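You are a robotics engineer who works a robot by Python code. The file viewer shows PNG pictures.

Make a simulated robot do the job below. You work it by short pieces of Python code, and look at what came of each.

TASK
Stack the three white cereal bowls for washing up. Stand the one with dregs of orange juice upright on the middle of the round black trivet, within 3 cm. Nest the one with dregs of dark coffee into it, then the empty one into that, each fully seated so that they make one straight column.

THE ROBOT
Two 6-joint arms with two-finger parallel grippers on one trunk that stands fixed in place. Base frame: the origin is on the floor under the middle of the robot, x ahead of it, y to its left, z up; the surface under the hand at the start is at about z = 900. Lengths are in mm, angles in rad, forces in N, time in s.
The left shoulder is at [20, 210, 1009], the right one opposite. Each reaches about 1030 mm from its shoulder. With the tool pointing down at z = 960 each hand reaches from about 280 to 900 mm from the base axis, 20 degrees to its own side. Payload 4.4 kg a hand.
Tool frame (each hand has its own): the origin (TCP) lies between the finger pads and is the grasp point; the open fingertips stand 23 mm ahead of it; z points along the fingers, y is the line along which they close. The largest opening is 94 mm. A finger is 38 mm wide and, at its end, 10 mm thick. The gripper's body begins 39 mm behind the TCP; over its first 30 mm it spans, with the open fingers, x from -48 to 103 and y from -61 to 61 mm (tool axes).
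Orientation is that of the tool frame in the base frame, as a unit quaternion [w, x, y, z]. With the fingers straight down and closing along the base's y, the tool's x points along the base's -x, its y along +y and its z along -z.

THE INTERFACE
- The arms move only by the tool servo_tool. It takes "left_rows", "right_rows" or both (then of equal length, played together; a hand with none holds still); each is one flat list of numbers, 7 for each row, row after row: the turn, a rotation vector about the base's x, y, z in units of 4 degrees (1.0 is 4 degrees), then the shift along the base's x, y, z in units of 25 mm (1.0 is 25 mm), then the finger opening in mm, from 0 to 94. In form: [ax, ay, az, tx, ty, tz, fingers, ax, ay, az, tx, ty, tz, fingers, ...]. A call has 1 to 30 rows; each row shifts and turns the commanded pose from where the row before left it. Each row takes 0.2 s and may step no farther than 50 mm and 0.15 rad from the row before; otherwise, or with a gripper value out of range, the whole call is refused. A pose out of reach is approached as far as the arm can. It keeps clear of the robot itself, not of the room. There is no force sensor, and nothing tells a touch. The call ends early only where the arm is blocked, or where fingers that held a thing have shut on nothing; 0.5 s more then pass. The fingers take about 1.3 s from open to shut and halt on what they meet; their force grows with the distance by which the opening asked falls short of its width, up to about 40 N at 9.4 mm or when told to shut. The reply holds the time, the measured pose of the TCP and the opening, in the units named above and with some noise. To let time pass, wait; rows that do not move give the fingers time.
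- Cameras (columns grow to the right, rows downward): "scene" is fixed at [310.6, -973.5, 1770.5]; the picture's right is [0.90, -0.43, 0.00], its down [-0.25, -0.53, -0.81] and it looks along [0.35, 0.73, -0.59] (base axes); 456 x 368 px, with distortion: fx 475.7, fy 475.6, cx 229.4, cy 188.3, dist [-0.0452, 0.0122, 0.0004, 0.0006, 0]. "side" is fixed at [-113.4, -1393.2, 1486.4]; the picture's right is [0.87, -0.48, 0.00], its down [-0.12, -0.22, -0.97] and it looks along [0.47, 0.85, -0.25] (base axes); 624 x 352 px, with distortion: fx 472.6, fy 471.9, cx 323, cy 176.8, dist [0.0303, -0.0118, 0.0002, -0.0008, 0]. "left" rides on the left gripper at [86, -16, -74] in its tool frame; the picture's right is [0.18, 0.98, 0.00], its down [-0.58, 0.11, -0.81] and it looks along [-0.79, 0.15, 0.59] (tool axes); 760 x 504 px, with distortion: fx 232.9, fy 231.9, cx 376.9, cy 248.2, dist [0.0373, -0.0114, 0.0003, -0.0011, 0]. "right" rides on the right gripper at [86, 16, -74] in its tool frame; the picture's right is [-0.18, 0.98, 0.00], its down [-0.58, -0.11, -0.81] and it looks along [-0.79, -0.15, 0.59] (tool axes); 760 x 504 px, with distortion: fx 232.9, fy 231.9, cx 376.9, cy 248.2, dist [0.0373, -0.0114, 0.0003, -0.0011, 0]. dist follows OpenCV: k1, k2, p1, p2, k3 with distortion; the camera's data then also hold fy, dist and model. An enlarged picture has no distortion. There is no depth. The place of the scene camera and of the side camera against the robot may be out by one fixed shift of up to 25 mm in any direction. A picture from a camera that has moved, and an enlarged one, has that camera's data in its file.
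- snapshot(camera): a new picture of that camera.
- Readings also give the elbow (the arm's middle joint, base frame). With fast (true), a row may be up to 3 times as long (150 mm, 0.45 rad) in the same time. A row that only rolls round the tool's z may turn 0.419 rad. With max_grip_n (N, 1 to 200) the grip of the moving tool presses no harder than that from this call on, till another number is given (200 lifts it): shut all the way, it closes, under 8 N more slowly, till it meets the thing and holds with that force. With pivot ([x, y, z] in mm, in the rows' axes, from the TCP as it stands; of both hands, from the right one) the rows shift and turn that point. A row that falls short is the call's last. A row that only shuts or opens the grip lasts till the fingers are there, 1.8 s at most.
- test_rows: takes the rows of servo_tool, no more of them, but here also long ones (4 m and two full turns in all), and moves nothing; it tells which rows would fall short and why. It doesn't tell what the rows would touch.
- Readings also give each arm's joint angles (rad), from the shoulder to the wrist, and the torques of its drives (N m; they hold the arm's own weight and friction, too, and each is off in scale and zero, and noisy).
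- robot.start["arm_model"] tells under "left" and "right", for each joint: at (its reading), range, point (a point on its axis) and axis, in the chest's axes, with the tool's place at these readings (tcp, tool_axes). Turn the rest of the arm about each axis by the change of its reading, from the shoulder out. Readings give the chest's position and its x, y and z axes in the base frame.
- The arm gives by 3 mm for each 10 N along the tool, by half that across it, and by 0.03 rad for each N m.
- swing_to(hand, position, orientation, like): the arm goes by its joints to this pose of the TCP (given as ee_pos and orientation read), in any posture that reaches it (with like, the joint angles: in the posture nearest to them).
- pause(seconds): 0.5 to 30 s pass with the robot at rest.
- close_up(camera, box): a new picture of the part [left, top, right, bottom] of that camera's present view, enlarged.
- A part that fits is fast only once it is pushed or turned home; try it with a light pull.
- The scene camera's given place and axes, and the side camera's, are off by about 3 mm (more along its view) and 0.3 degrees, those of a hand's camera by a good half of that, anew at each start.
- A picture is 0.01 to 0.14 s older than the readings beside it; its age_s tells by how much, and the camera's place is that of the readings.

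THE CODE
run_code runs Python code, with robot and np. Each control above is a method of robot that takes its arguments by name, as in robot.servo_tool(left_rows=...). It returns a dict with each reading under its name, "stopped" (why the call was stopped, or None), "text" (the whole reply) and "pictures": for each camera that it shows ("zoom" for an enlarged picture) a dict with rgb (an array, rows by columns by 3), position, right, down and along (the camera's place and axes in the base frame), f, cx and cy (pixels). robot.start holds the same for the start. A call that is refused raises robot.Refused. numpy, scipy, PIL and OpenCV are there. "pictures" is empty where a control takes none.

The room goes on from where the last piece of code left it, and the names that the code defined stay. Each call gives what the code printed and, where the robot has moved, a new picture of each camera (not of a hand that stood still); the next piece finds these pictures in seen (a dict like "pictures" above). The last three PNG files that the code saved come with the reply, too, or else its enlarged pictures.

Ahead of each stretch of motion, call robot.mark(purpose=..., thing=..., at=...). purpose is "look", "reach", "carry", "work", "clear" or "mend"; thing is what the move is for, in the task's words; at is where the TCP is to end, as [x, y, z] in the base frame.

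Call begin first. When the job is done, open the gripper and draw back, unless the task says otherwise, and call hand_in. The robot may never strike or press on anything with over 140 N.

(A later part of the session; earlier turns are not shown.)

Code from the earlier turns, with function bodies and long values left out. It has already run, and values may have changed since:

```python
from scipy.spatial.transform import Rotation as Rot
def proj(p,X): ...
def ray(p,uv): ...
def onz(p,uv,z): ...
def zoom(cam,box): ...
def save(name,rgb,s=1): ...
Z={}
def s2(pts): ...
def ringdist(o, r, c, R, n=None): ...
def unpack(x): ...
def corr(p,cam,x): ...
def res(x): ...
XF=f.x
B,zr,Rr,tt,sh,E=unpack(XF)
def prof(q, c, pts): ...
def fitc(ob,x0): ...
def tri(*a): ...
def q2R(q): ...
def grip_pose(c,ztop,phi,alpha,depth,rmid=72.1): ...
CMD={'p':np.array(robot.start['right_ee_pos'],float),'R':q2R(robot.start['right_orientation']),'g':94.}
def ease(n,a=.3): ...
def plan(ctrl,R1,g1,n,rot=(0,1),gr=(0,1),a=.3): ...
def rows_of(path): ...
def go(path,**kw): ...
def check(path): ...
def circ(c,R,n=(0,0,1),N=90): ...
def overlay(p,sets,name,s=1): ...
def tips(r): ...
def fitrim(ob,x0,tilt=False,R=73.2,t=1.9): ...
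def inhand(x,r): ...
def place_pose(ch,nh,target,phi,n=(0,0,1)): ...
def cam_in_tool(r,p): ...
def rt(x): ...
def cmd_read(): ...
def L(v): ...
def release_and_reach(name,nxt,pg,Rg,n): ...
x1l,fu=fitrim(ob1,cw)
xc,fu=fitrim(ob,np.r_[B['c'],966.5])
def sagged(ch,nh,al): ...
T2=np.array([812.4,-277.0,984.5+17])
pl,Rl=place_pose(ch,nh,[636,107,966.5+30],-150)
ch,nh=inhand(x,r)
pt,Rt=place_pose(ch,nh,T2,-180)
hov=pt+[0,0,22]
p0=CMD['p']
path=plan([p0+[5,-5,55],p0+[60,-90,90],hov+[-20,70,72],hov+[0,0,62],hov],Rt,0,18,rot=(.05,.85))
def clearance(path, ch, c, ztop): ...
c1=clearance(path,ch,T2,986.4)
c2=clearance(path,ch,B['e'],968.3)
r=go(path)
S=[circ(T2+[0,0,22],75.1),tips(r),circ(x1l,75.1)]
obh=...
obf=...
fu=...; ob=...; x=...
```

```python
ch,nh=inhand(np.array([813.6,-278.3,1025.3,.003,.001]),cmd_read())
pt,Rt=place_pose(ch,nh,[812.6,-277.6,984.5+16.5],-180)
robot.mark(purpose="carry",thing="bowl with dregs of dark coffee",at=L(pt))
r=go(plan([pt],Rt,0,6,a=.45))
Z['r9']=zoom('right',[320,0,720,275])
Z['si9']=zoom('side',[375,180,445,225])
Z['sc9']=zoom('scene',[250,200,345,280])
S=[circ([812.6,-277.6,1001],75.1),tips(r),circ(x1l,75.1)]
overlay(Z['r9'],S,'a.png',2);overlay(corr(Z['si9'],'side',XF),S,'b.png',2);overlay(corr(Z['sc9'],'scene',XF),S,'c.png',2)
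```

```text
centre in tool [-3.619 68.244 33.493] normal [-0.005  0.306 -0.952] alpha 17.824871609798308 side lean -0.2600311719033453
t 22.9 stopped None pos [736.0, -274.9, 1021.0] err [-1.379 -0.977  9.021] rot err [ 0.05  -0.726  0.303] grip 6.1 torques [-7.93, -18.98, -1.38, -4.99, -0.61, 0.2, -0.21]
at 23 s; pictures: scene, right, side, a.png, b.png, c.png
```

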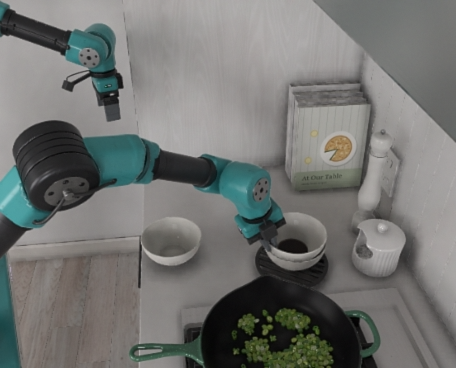

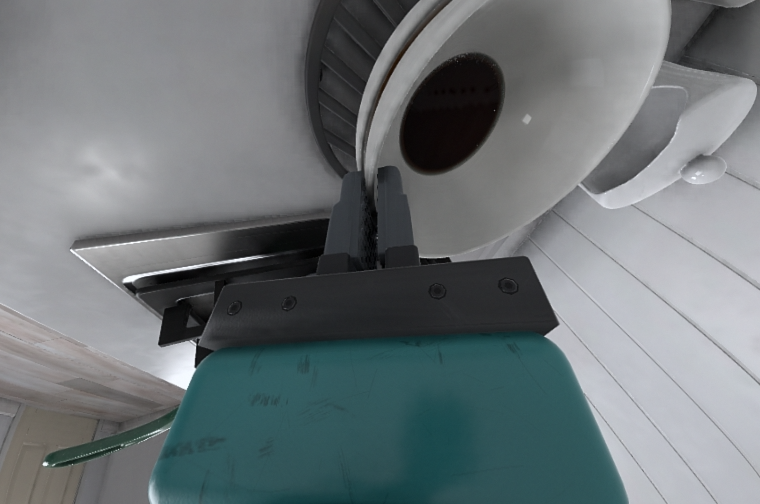

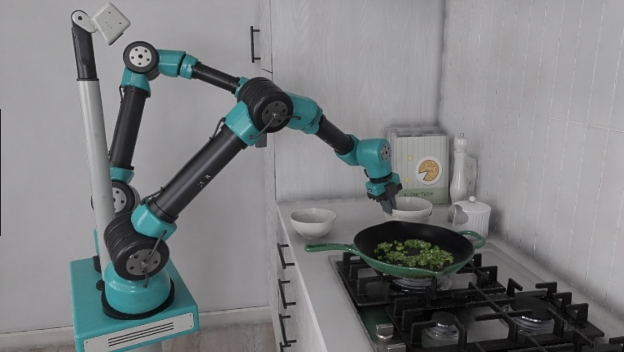

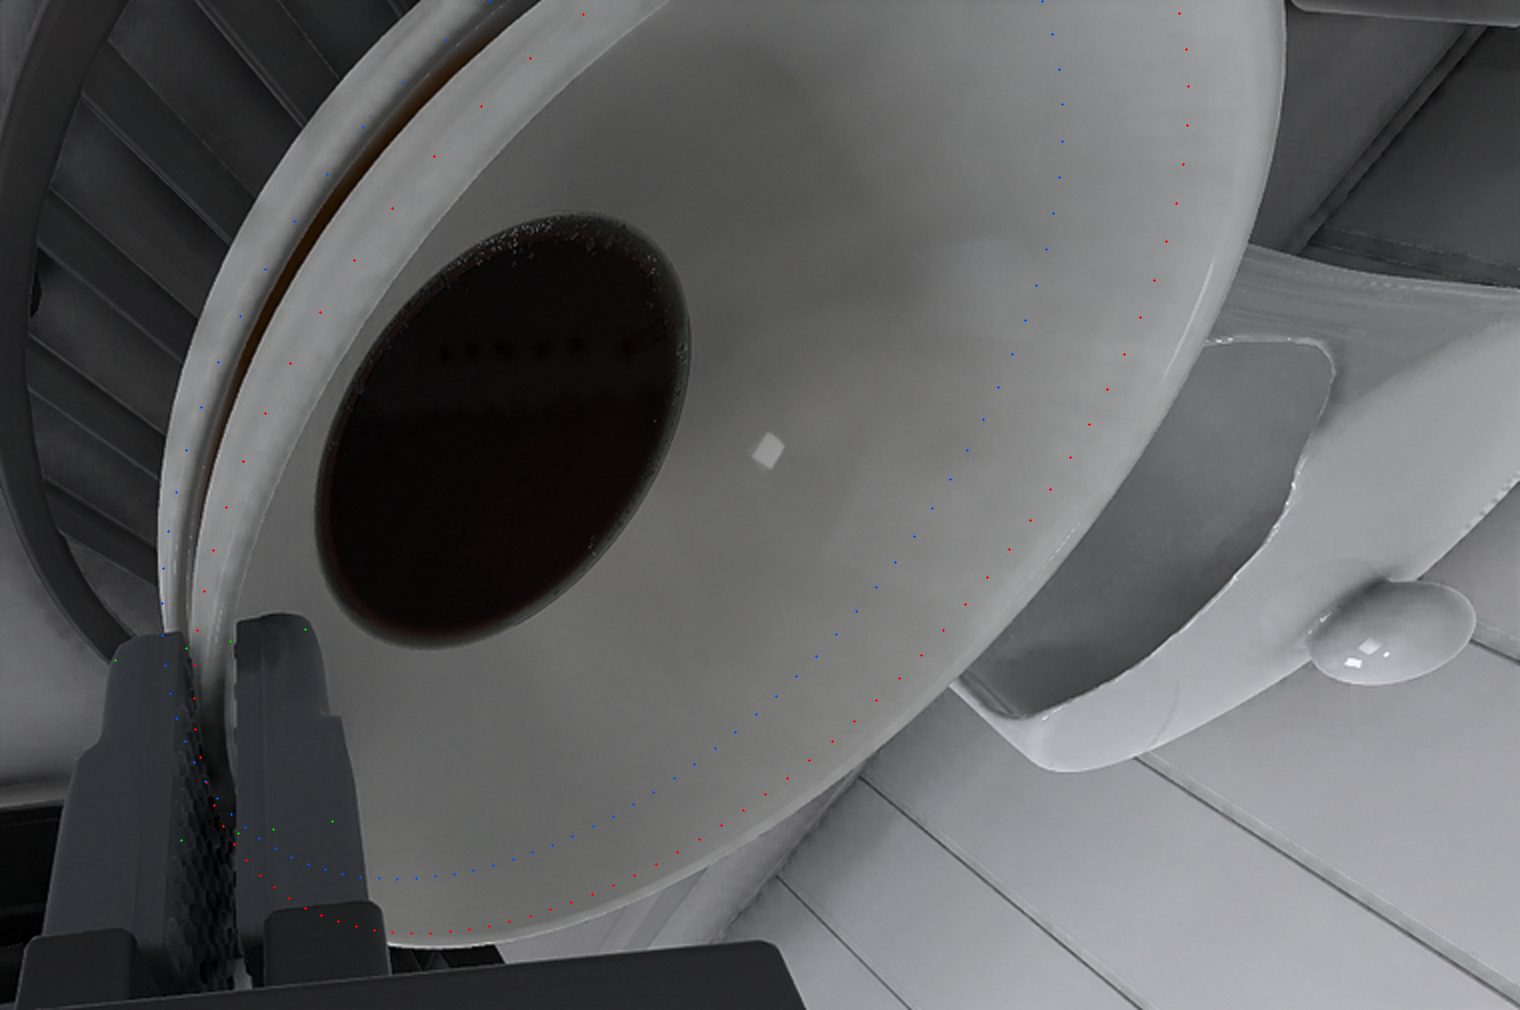

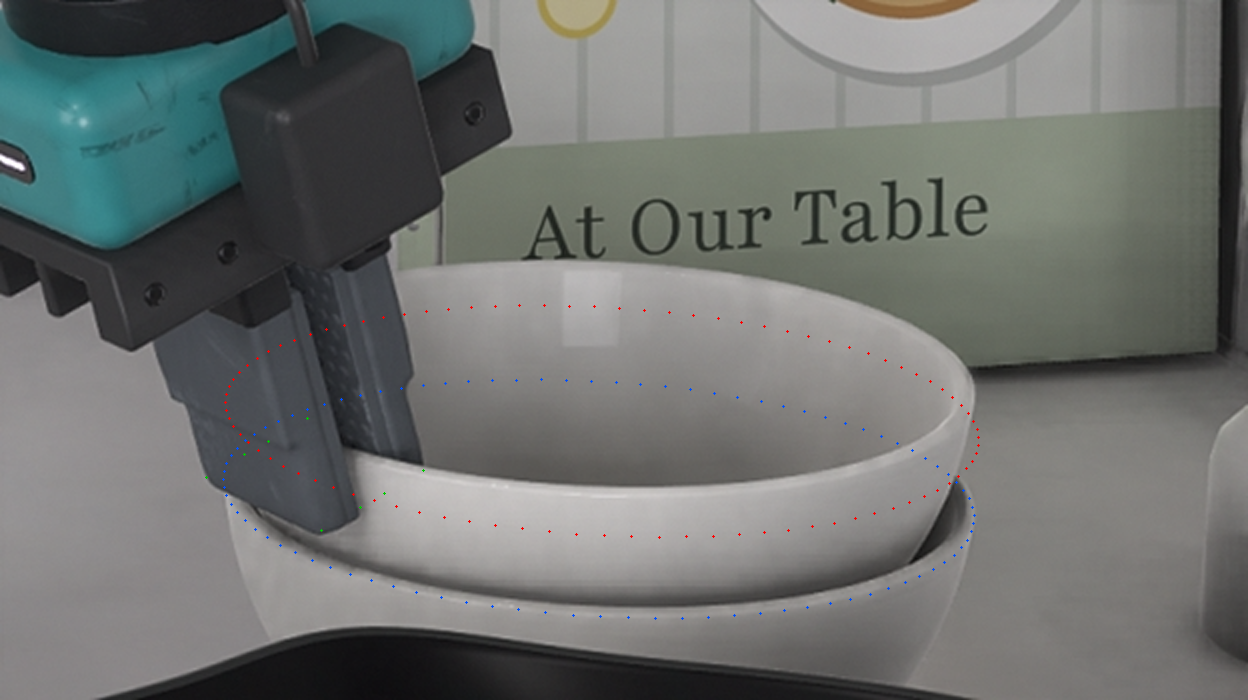

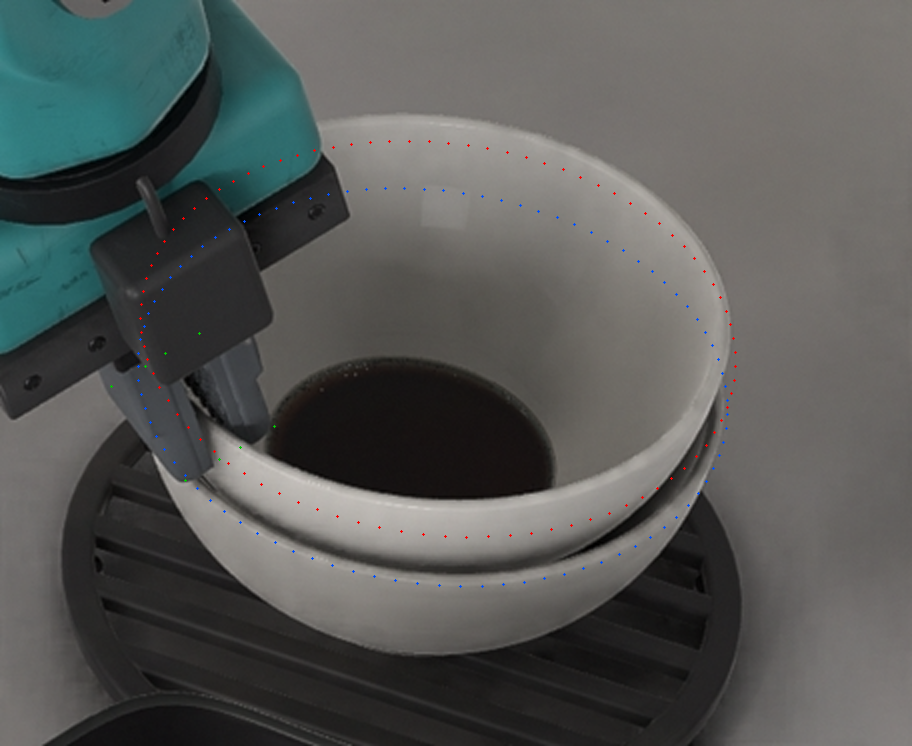

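```python
obh=[(Z['r9'],s2([(440,948),(560,928),(700,868),(862,762),(950,682),(1045,580),(1135,465),(1205,341),(1248,243),(1274,140),(1286,30)]),s2([(671,0),(580,76),(480,174),(400,270),(330,376),(275,480)]))]
obf=[(corr(Z['sc9'],'scene',XF),s2([(322,121),(405,113),(510,127),(600,160),(680,220),(722,280),(732,325)]),s2([(270,454),(350,484),(450,498),(550,489)])),
(corr(Z['si9'],'side',XF),s2([(410,268),(545,261),(700,269),(800,286),(890,313),(955,353),(975,392)]),s2([(425,464),(540,482),(660,487),(790,480)]))]
for ob in(obh,obf,obh+obf):
    x,fu=fitrim(ob,T2+[0,0,8],True);print(x,fu.std(),np.degrees(x[3:]));inhand(x,r)
Z['si9b']=zoom('side',[382,196,436,226]);save('a.png',Z['si9b']['rgb'],2)
Z['l9']=zoom('left',[0,150,170,290]);overlay(corr(Z['l9'],'left',XF),[circ(x[:3],75.1,[x[3],x[4],1]),tips(r),circ(x1l,75.1)],'b.png',2)
```

```text
[ 811.786 -274.73  1007.616   -0.023   -0.008] 0.1253310330441014 [-1.312 -0.458]
centre in tool [-0.168 67.59  36.801] normal [-0.012  0.296 -0.955] alpha 17.237536951211478 side lean -0.6631904669939467
[ 810.793 -277.354 1009.435   -0.013   -0.   ] 0.39588156913438943 [-0.739 -0.004]
centre in tool [-2.794 67.211 34.765] normal [-0.004  0.306 -0.952] alpha 17.81219046922711 side lean -0.2124701316741003
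[ 812.212 -274.83  1007.781   -0.018   -0.001] 0.6135972280413374 [-1.036 -0.036]
centre in tool [-0.272 68.046 36.781] normal [-0.004  0.301 -0.954] alpha 17.51509899211891 side lean -0.24296261834429844
at 23 s; pictures: a.png, b.png
```

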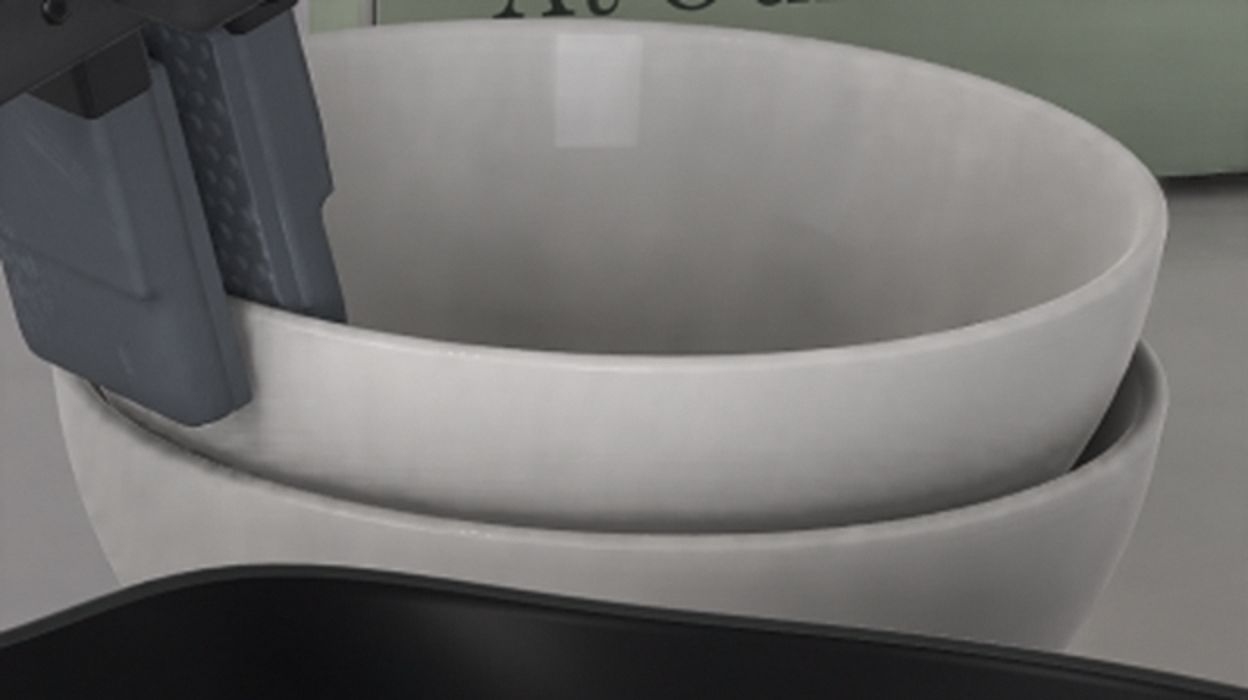

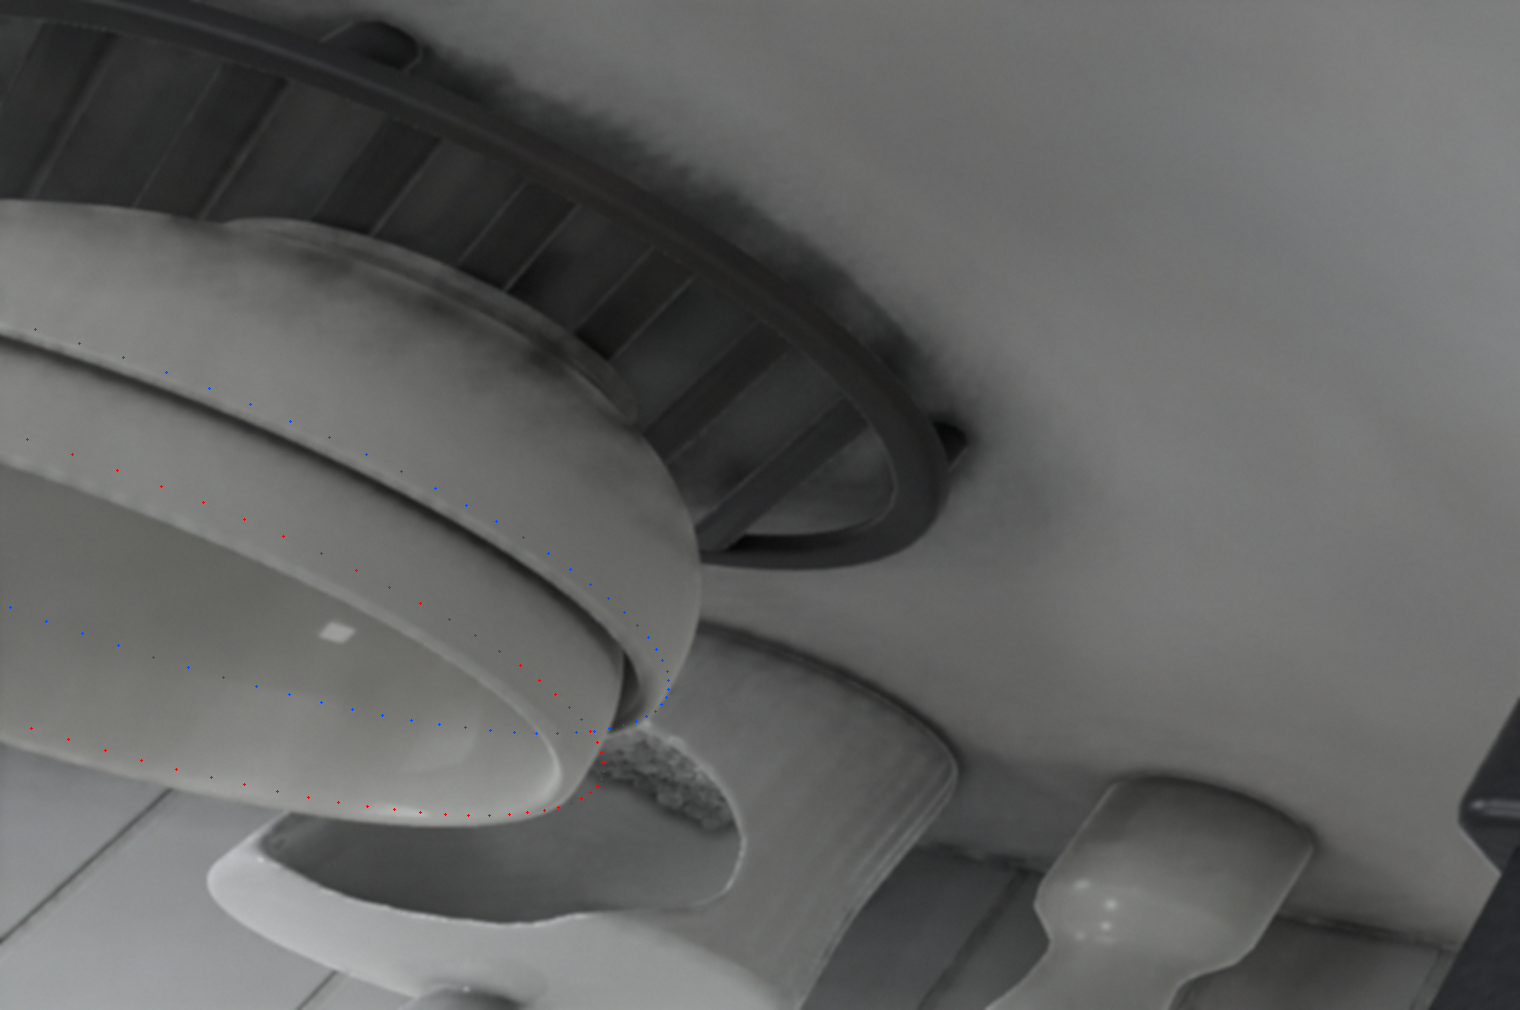

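```python
pt=CMD['p']+[2.0,0,2.5]
robot.mark(purpose="carry",thing="bowl with dregs of dark coffee",at=L(pt))
r=go(plan([pt],CMD['R'],0,2,a=.5))
Z['r10']=zoom('right',[320,0,720,275])
Z['si10']=zoom('side',[375,180,445,225])
Z['sc10']=zoom('scene',[250,200,345,280])
S=[circ([812.6,-277.6,1005],75.1),tips(r),circ(x1l,75.1)]
overlay(Z['r10'],S,'a.png',2);overlay(corr(Z['si10'],'side',XF),S,'b.png',2);overlay(corr(Z['sc10'],'scene',XF),S,'c.png',2)
```

```text
t 23.6 stopped None pos [738.7, -274.4, 1020.0] err [-0.679 -0.477  5.521] rot err [ 0.05  -0.246  0.302] grip 6.1 torques [-9.48, -21.9, -1.37, -7.24, -0.9, -0.31, -0.28]
at 24 s; pictures: scene, side, a.png, b.png, c.png
```

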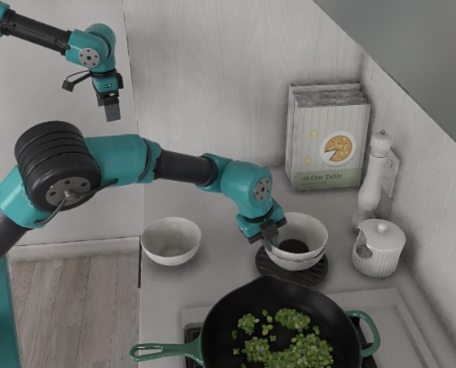

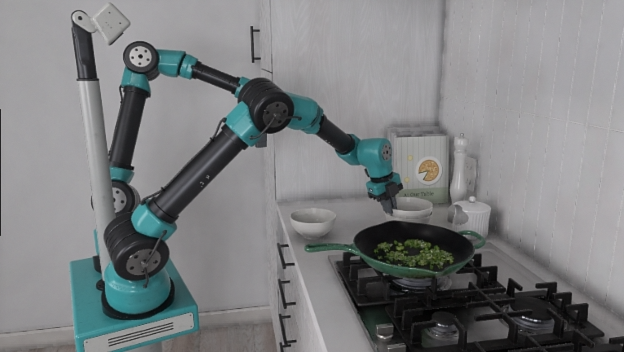

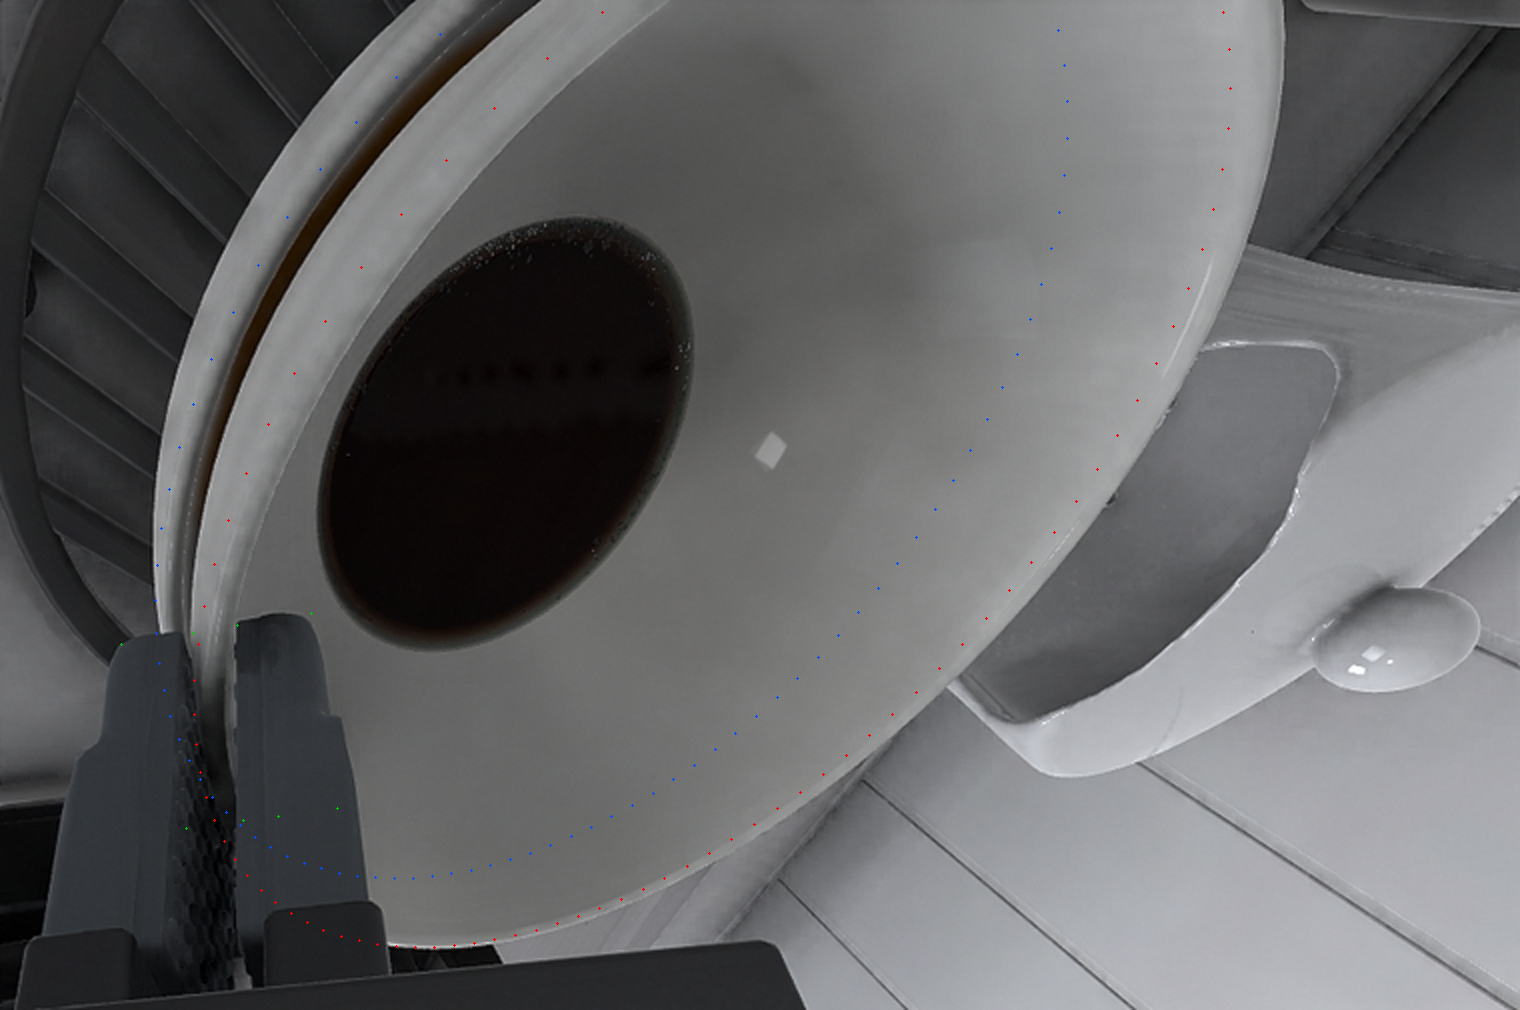

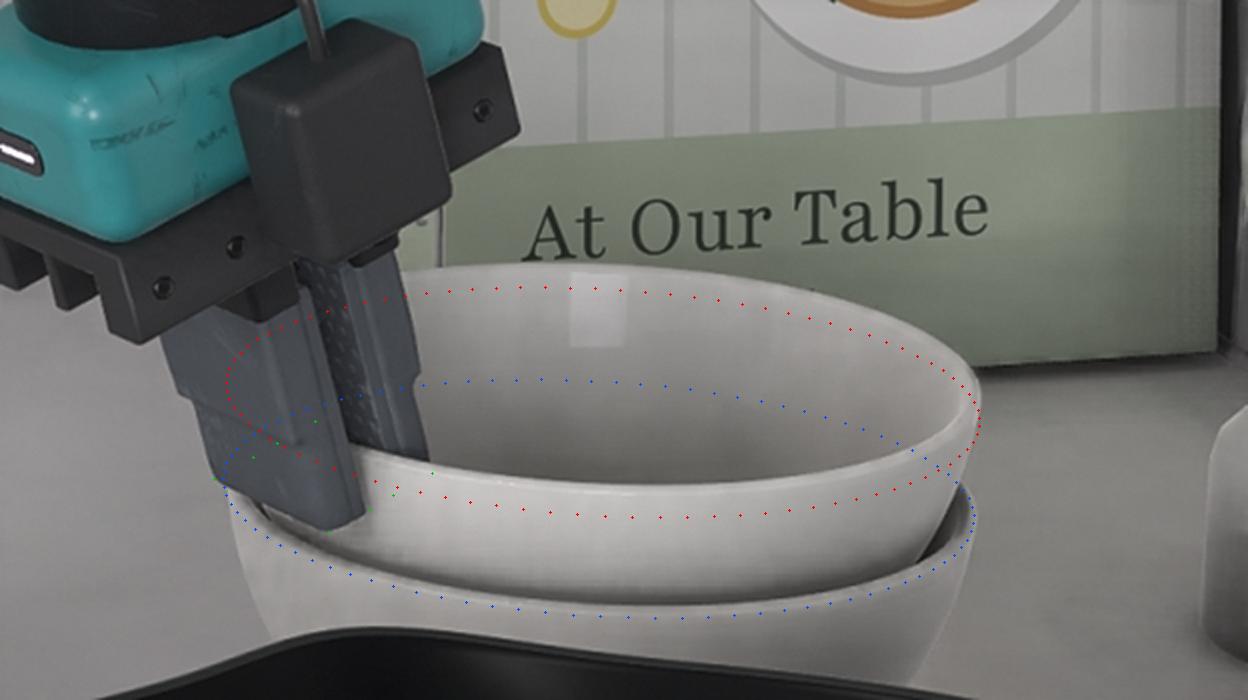

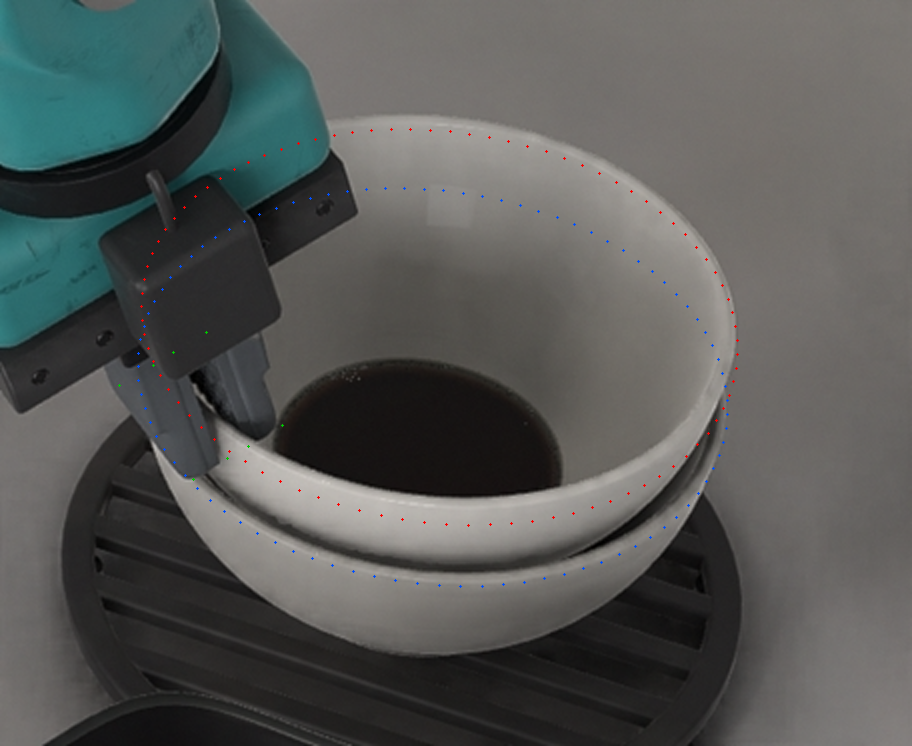

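```python
def release(name,dz):
    p0=CMD['p']+[0,0,dz]
    robot.mark(purpose="clear",thing=name,at=L(p0))
    return go(([(p0,CMD['R'],0.)] if dz else [])+[(p0,CMD['R'],22.)])
r=release("bowl with dregs of dark coffee",4.0)
Z['r11']=zoom('right',[320,0,720,275])
Z['si11']=zoom('side',[375,180,445,225])
Z['sc11']=zoom('scene',[250,200,345,280])
S=[circ([812.6,-277.6,1009.5],75.1),tips(r),circ(x1l,75.1)]
overlay(Z['r11'],S,'a.png',2);overlay(corr(Z['si11'],'side',XF),S,'b.png',2);overlay(corr(Z['sc11'],'scene',XF),S,'c.png',2)
```

```text
t 24.3 stopped None pos [740.7, -274.2, 1019.2] err [ 1.321 -0.277  0.721] rot err [ 0.167 -0.154  0.074] grip 22.0 torques [-11.94, -29.38, -1.34, -8.77, -1.3, -0.3, -0.21]
at 24 s; pictures: scene, right, side, a.png, b.png, c.png
```

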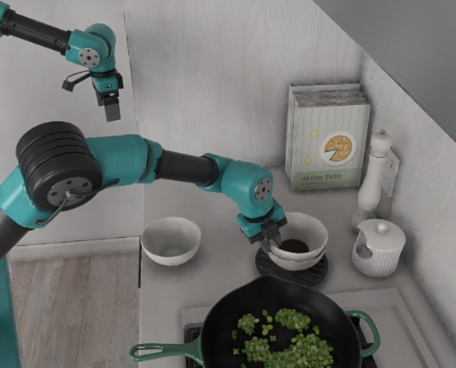

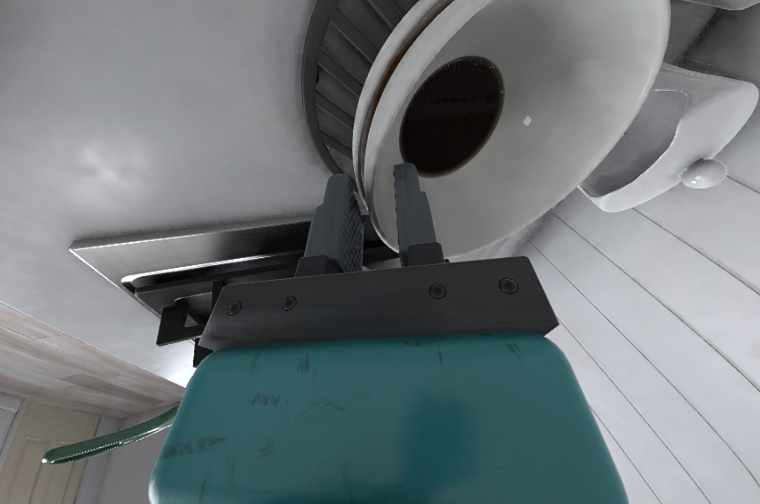

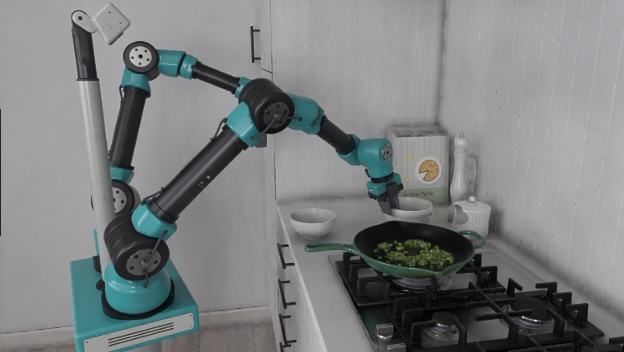

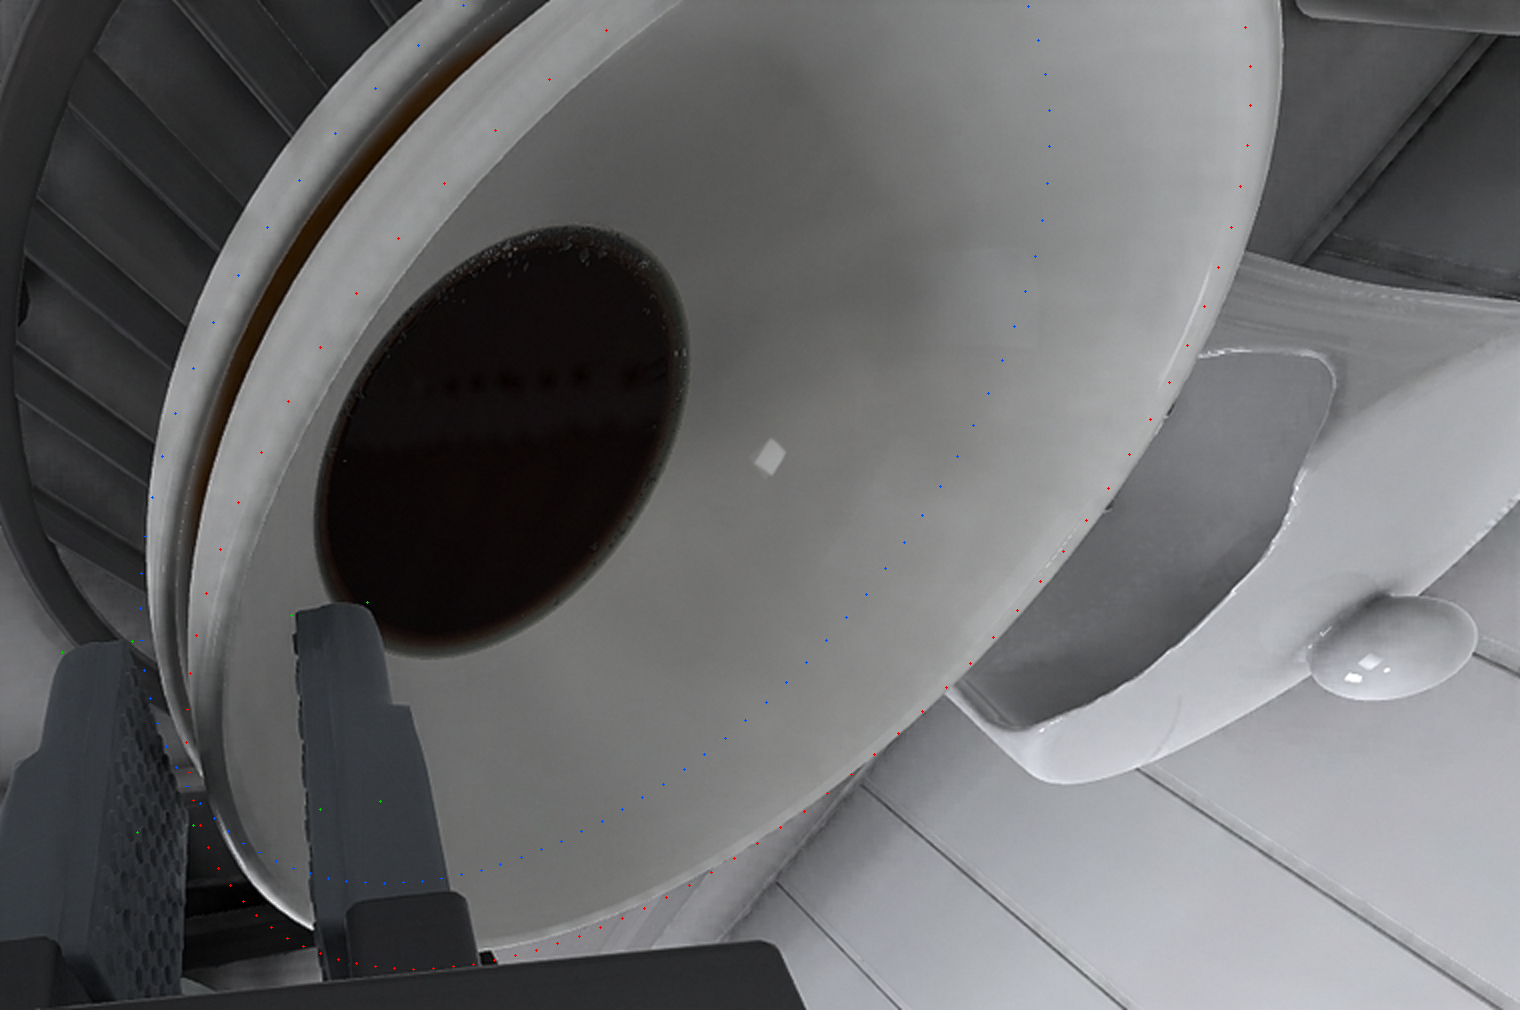

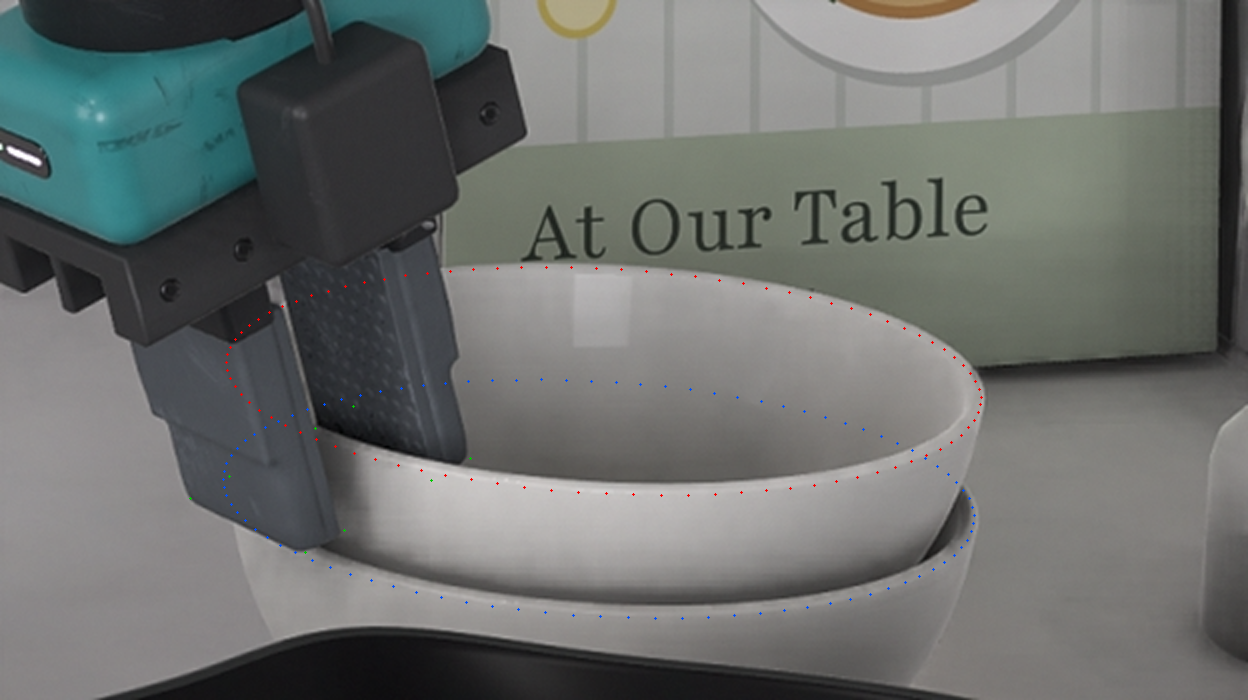

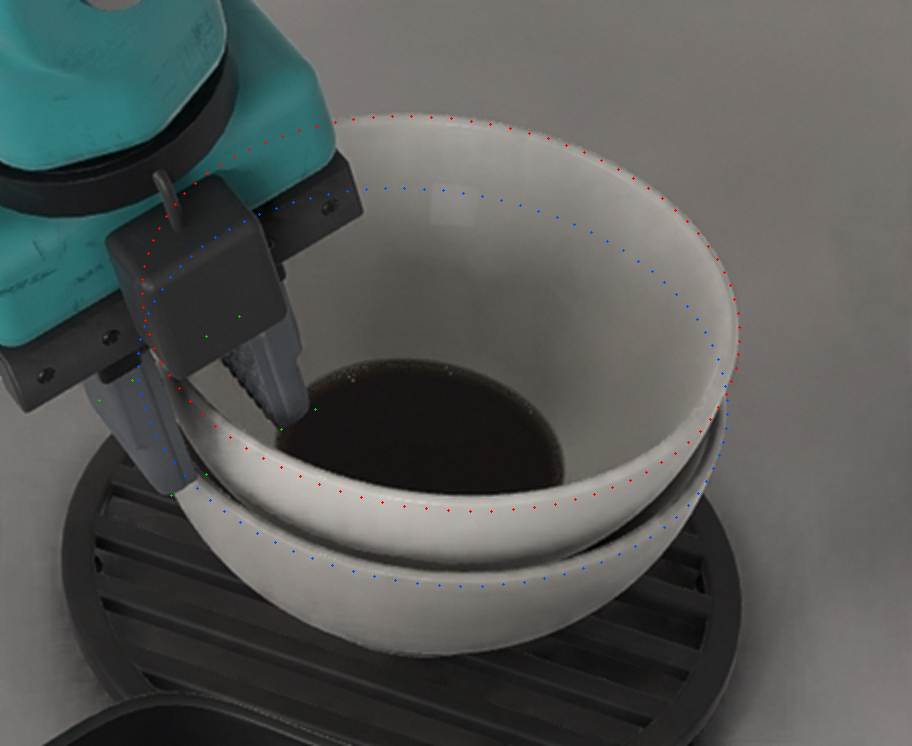

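```python
pg,Rg=grip_pose(B['e'],968,-180,17.5,14)
p0,R0=CMD['p'].copy(),CMD['R']
pre=pg-Rg.apply([0,0,38])
a=p0-R0.apply([0,0,50]); b=pre-Rg.apply([0,0,32])
m1=a*.8+b*.2; m2=a*.2+b*.8; m1[2]=a[2]+15; m2[2]=b[2]+15
path=plan([a,m1,m2,b,pre],Rg,34,12,rot=(.1,.95),gr=(.2,.8))
print(np.array([p for p,_,_ in path]))
robot.mark(purpose="reach",thing="empty bowl",at=L(pg))
r=go(path)
Z['r12']=zoom('right',[290,0,690,265])
Z['si12']=zoom('side',[375,180,445,225])
Z['sc12']=zoom('scene',[250,200,345,280])
S=[circ([812.6,-277.6,1009.5],75.1),tips(r),circ(x1l,75.1),circ(np.r_[B['e'],966.5],75.1)]
overlay(Z['r12'],S,'a.png',2);overlay(corr(Z['si12'],'side',XF),S,'b.png',2);overlay(corr(Z['sc12'],'scene',XF),S,'c.png',2)
```

```text
[[ 737.879 -273.856 1022.917]
 [ 729.841 -272.324 1040.789]
 [ 707.316 -262.909 1064.143]
 [ 672.534 -243.703 1073.045]
 [ 636.733 -222.893 1072.731]
 [ 601.032 -202.124 1069.554]
 [ 565.468 -181.434 1064.728]
 [ 530.046 -160.827 1058.652]
 [ 495.352 -140.509 1050.711]
 [ 470.353 -124.323 1035.044]
 [ 468.148 -120.027 1016.635]
 [ 469.334 -119.909 1012.177]]
t 27.1 stopped None pos [469.7, -120.9, 1013.2] err [ 0.366 -0.991  1.023] rot err [-0.025 -0.066  0.16 ] grip 32.6 torques [-6.98, -14.3, -1.38, -7.41, -0.82, -0.03, -0.3]
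at 27 s; pictures: scene, right, side, a.png, b.png, c.png
```

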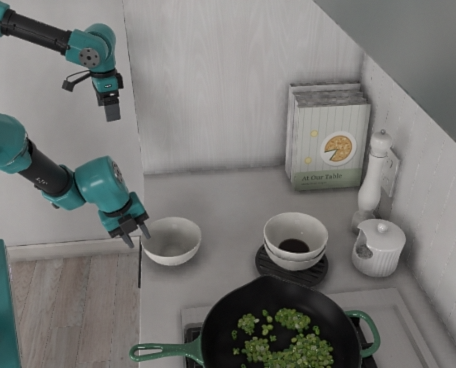

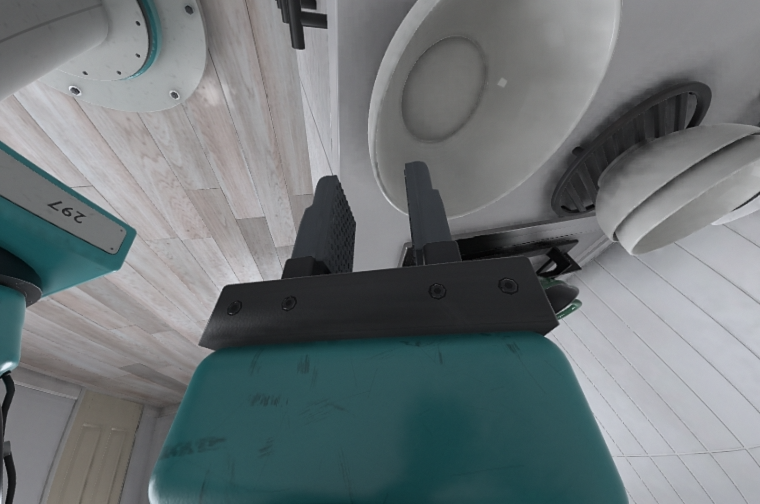

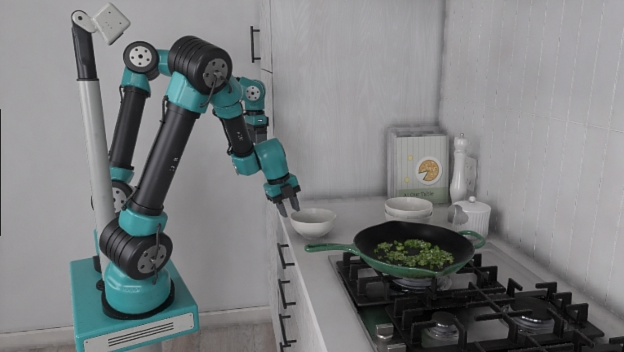

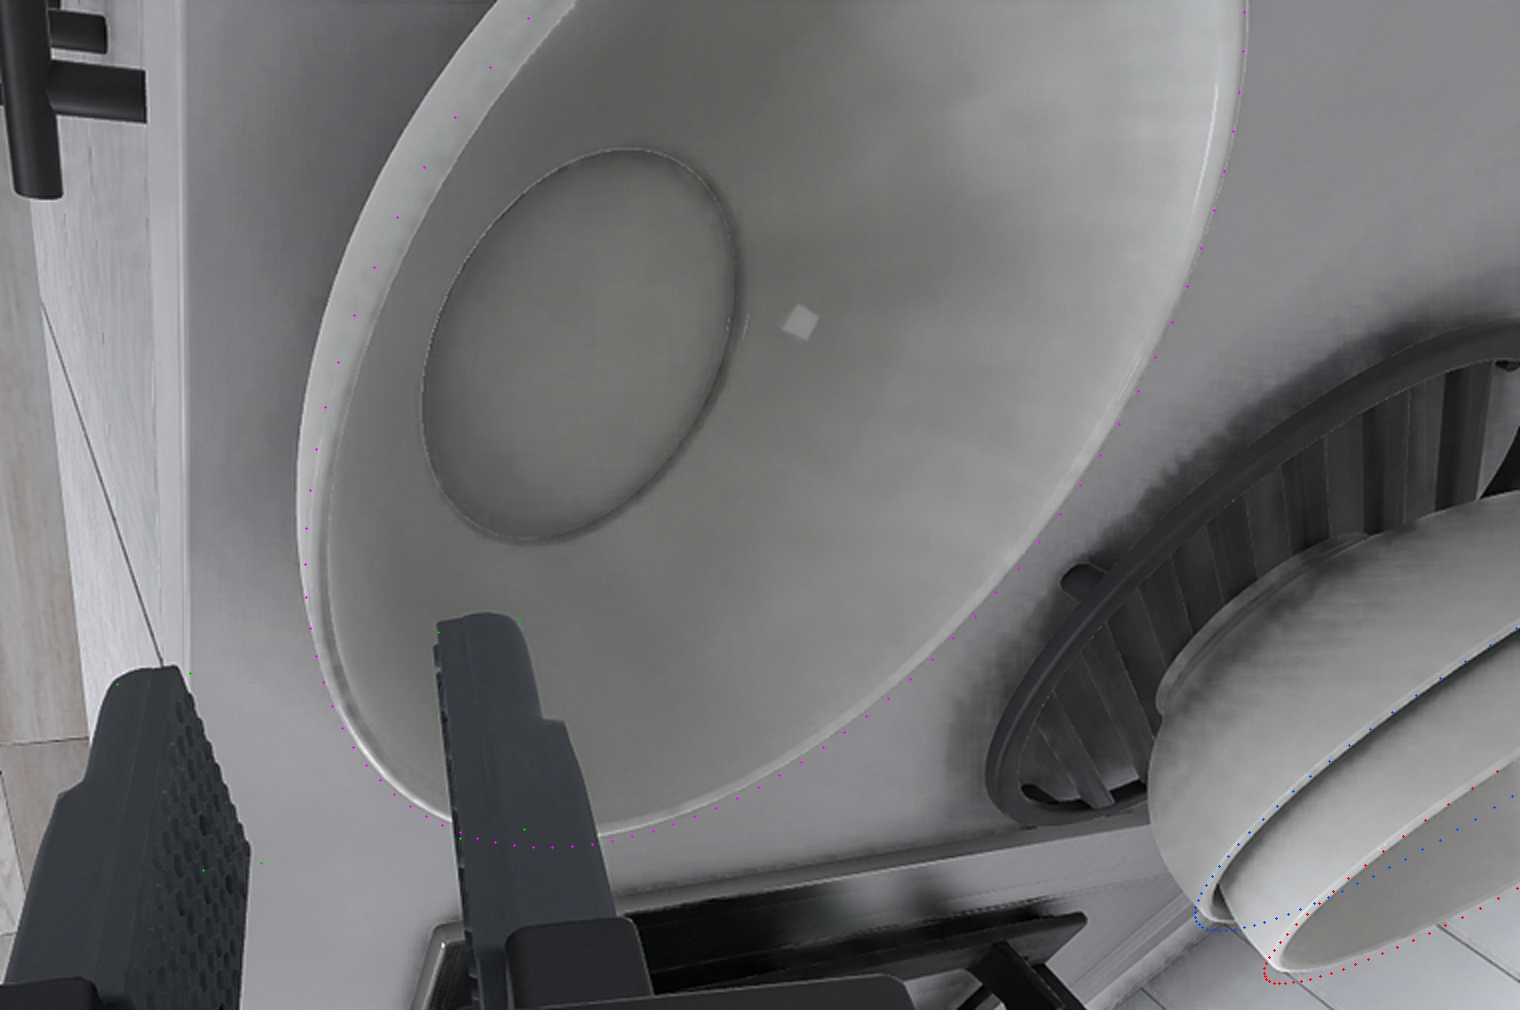

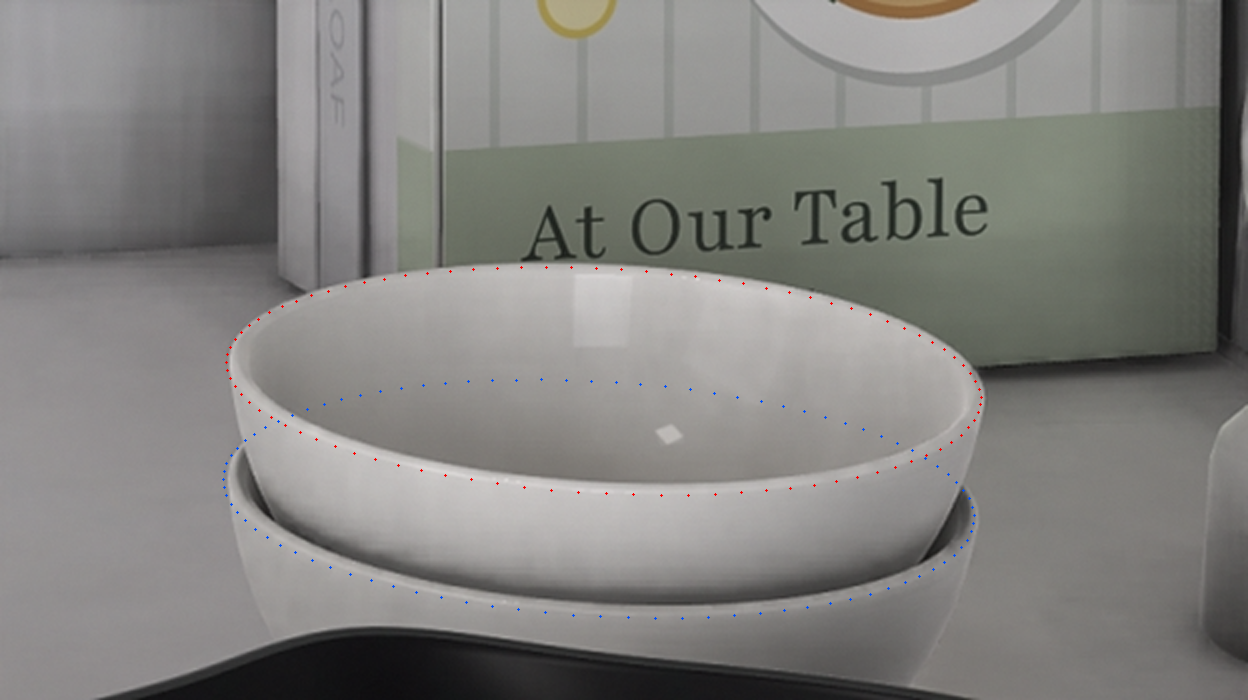

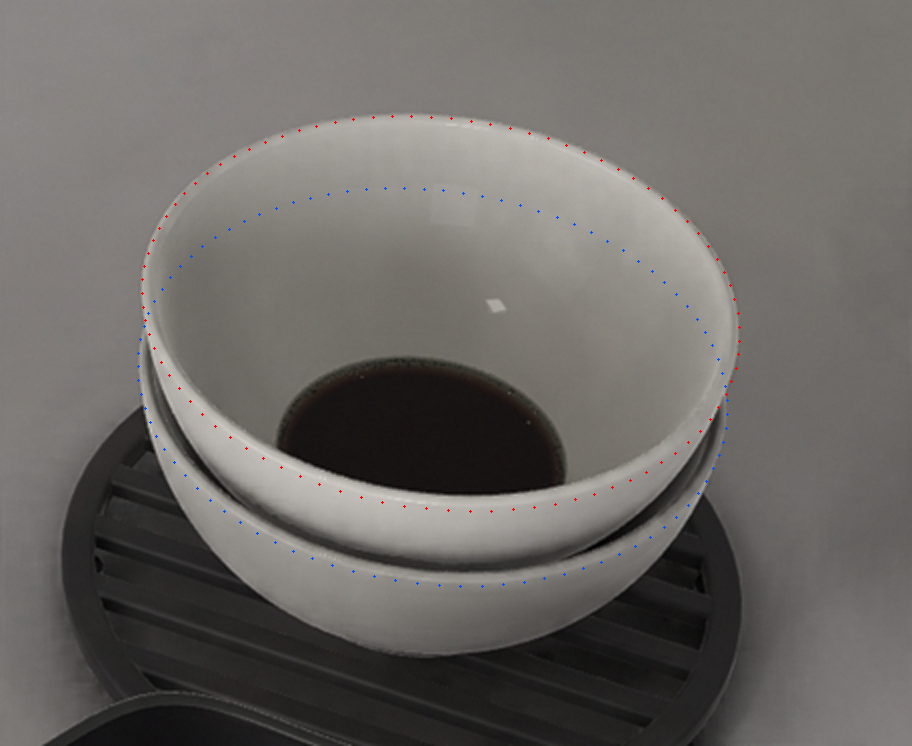

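```python
ob2=[(corr(Z['sc12'],'scene',XF),s2([(141,285),(150,240),(190,184),(270,137),(410,113),(510,125),(600,156),(680,212),(725,272),(739,328)]),s2([(278,452),(360,482),(460,495),(565,485)])),
(corr(Z['si12'],'side',XF),s2([(229,360),(248,322),(310,291),(420,269),(545,263),(700,272),(800,288),(890,313),(960,353),(985,398)]),s2([(430,461),(540,477),(660,483),(790,477)]))]
x2,fu=fitrim(ob2,[812.6,-277.6,1009.5],True);print(x2,fu.std(),np.degrees(x2[3:]))
ob=[(Z['r12'],s2([(305,600),(322,675),(350,738),(395,792),(448,822),(610,834),(730,790),(850,716),(960,620),(1060,503),(1150,352),(1220,185),(1249,20)]),s2([(579,0),(500,97),(440,190),(390,290),(355,385)]))]
xe,fu=fitrim(ob,np.r_[B['e'],966.5]);print(xe,fu.std())
ce=(xe[:2]+B['e'])/2
assert np.linalg.norm(xe[:2]-B['e'])<4
pg,Rg=grip_pose(ce,968,-180,17.5,14.5)
robot.mark(purpose="reach",thing="empty bowl",at=L(pg))
r=go(plan([pg],Rg,22,5,a=.4)+[(pg,Rg,0.)])
Z['r13']=zoom('right',[320,0,720,275])
overlay(Z['r13'],[circ(np.r_[ce,966.5],75.1),tips(r)],'a.png',2)
```

```text
[ 812.723 -277.317 1009.298   -0.004    0.002] 0.34284875291217354 [-0.217  0.106]
[ 556.346 -119.119  964.235] 0.46850475471817815
t 28.1 stopped None pos [477.2, -119.0, 991.3] err [-3.895  0.514 15.865] rot err [ 0.253  0.507 -0.043] grip 22.4 torques [-7.32, -15.2, -1.54, -6.46, -0.91, -0.01, -0.22]
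at 28 s; pictures: scene, right, side, a.png
```

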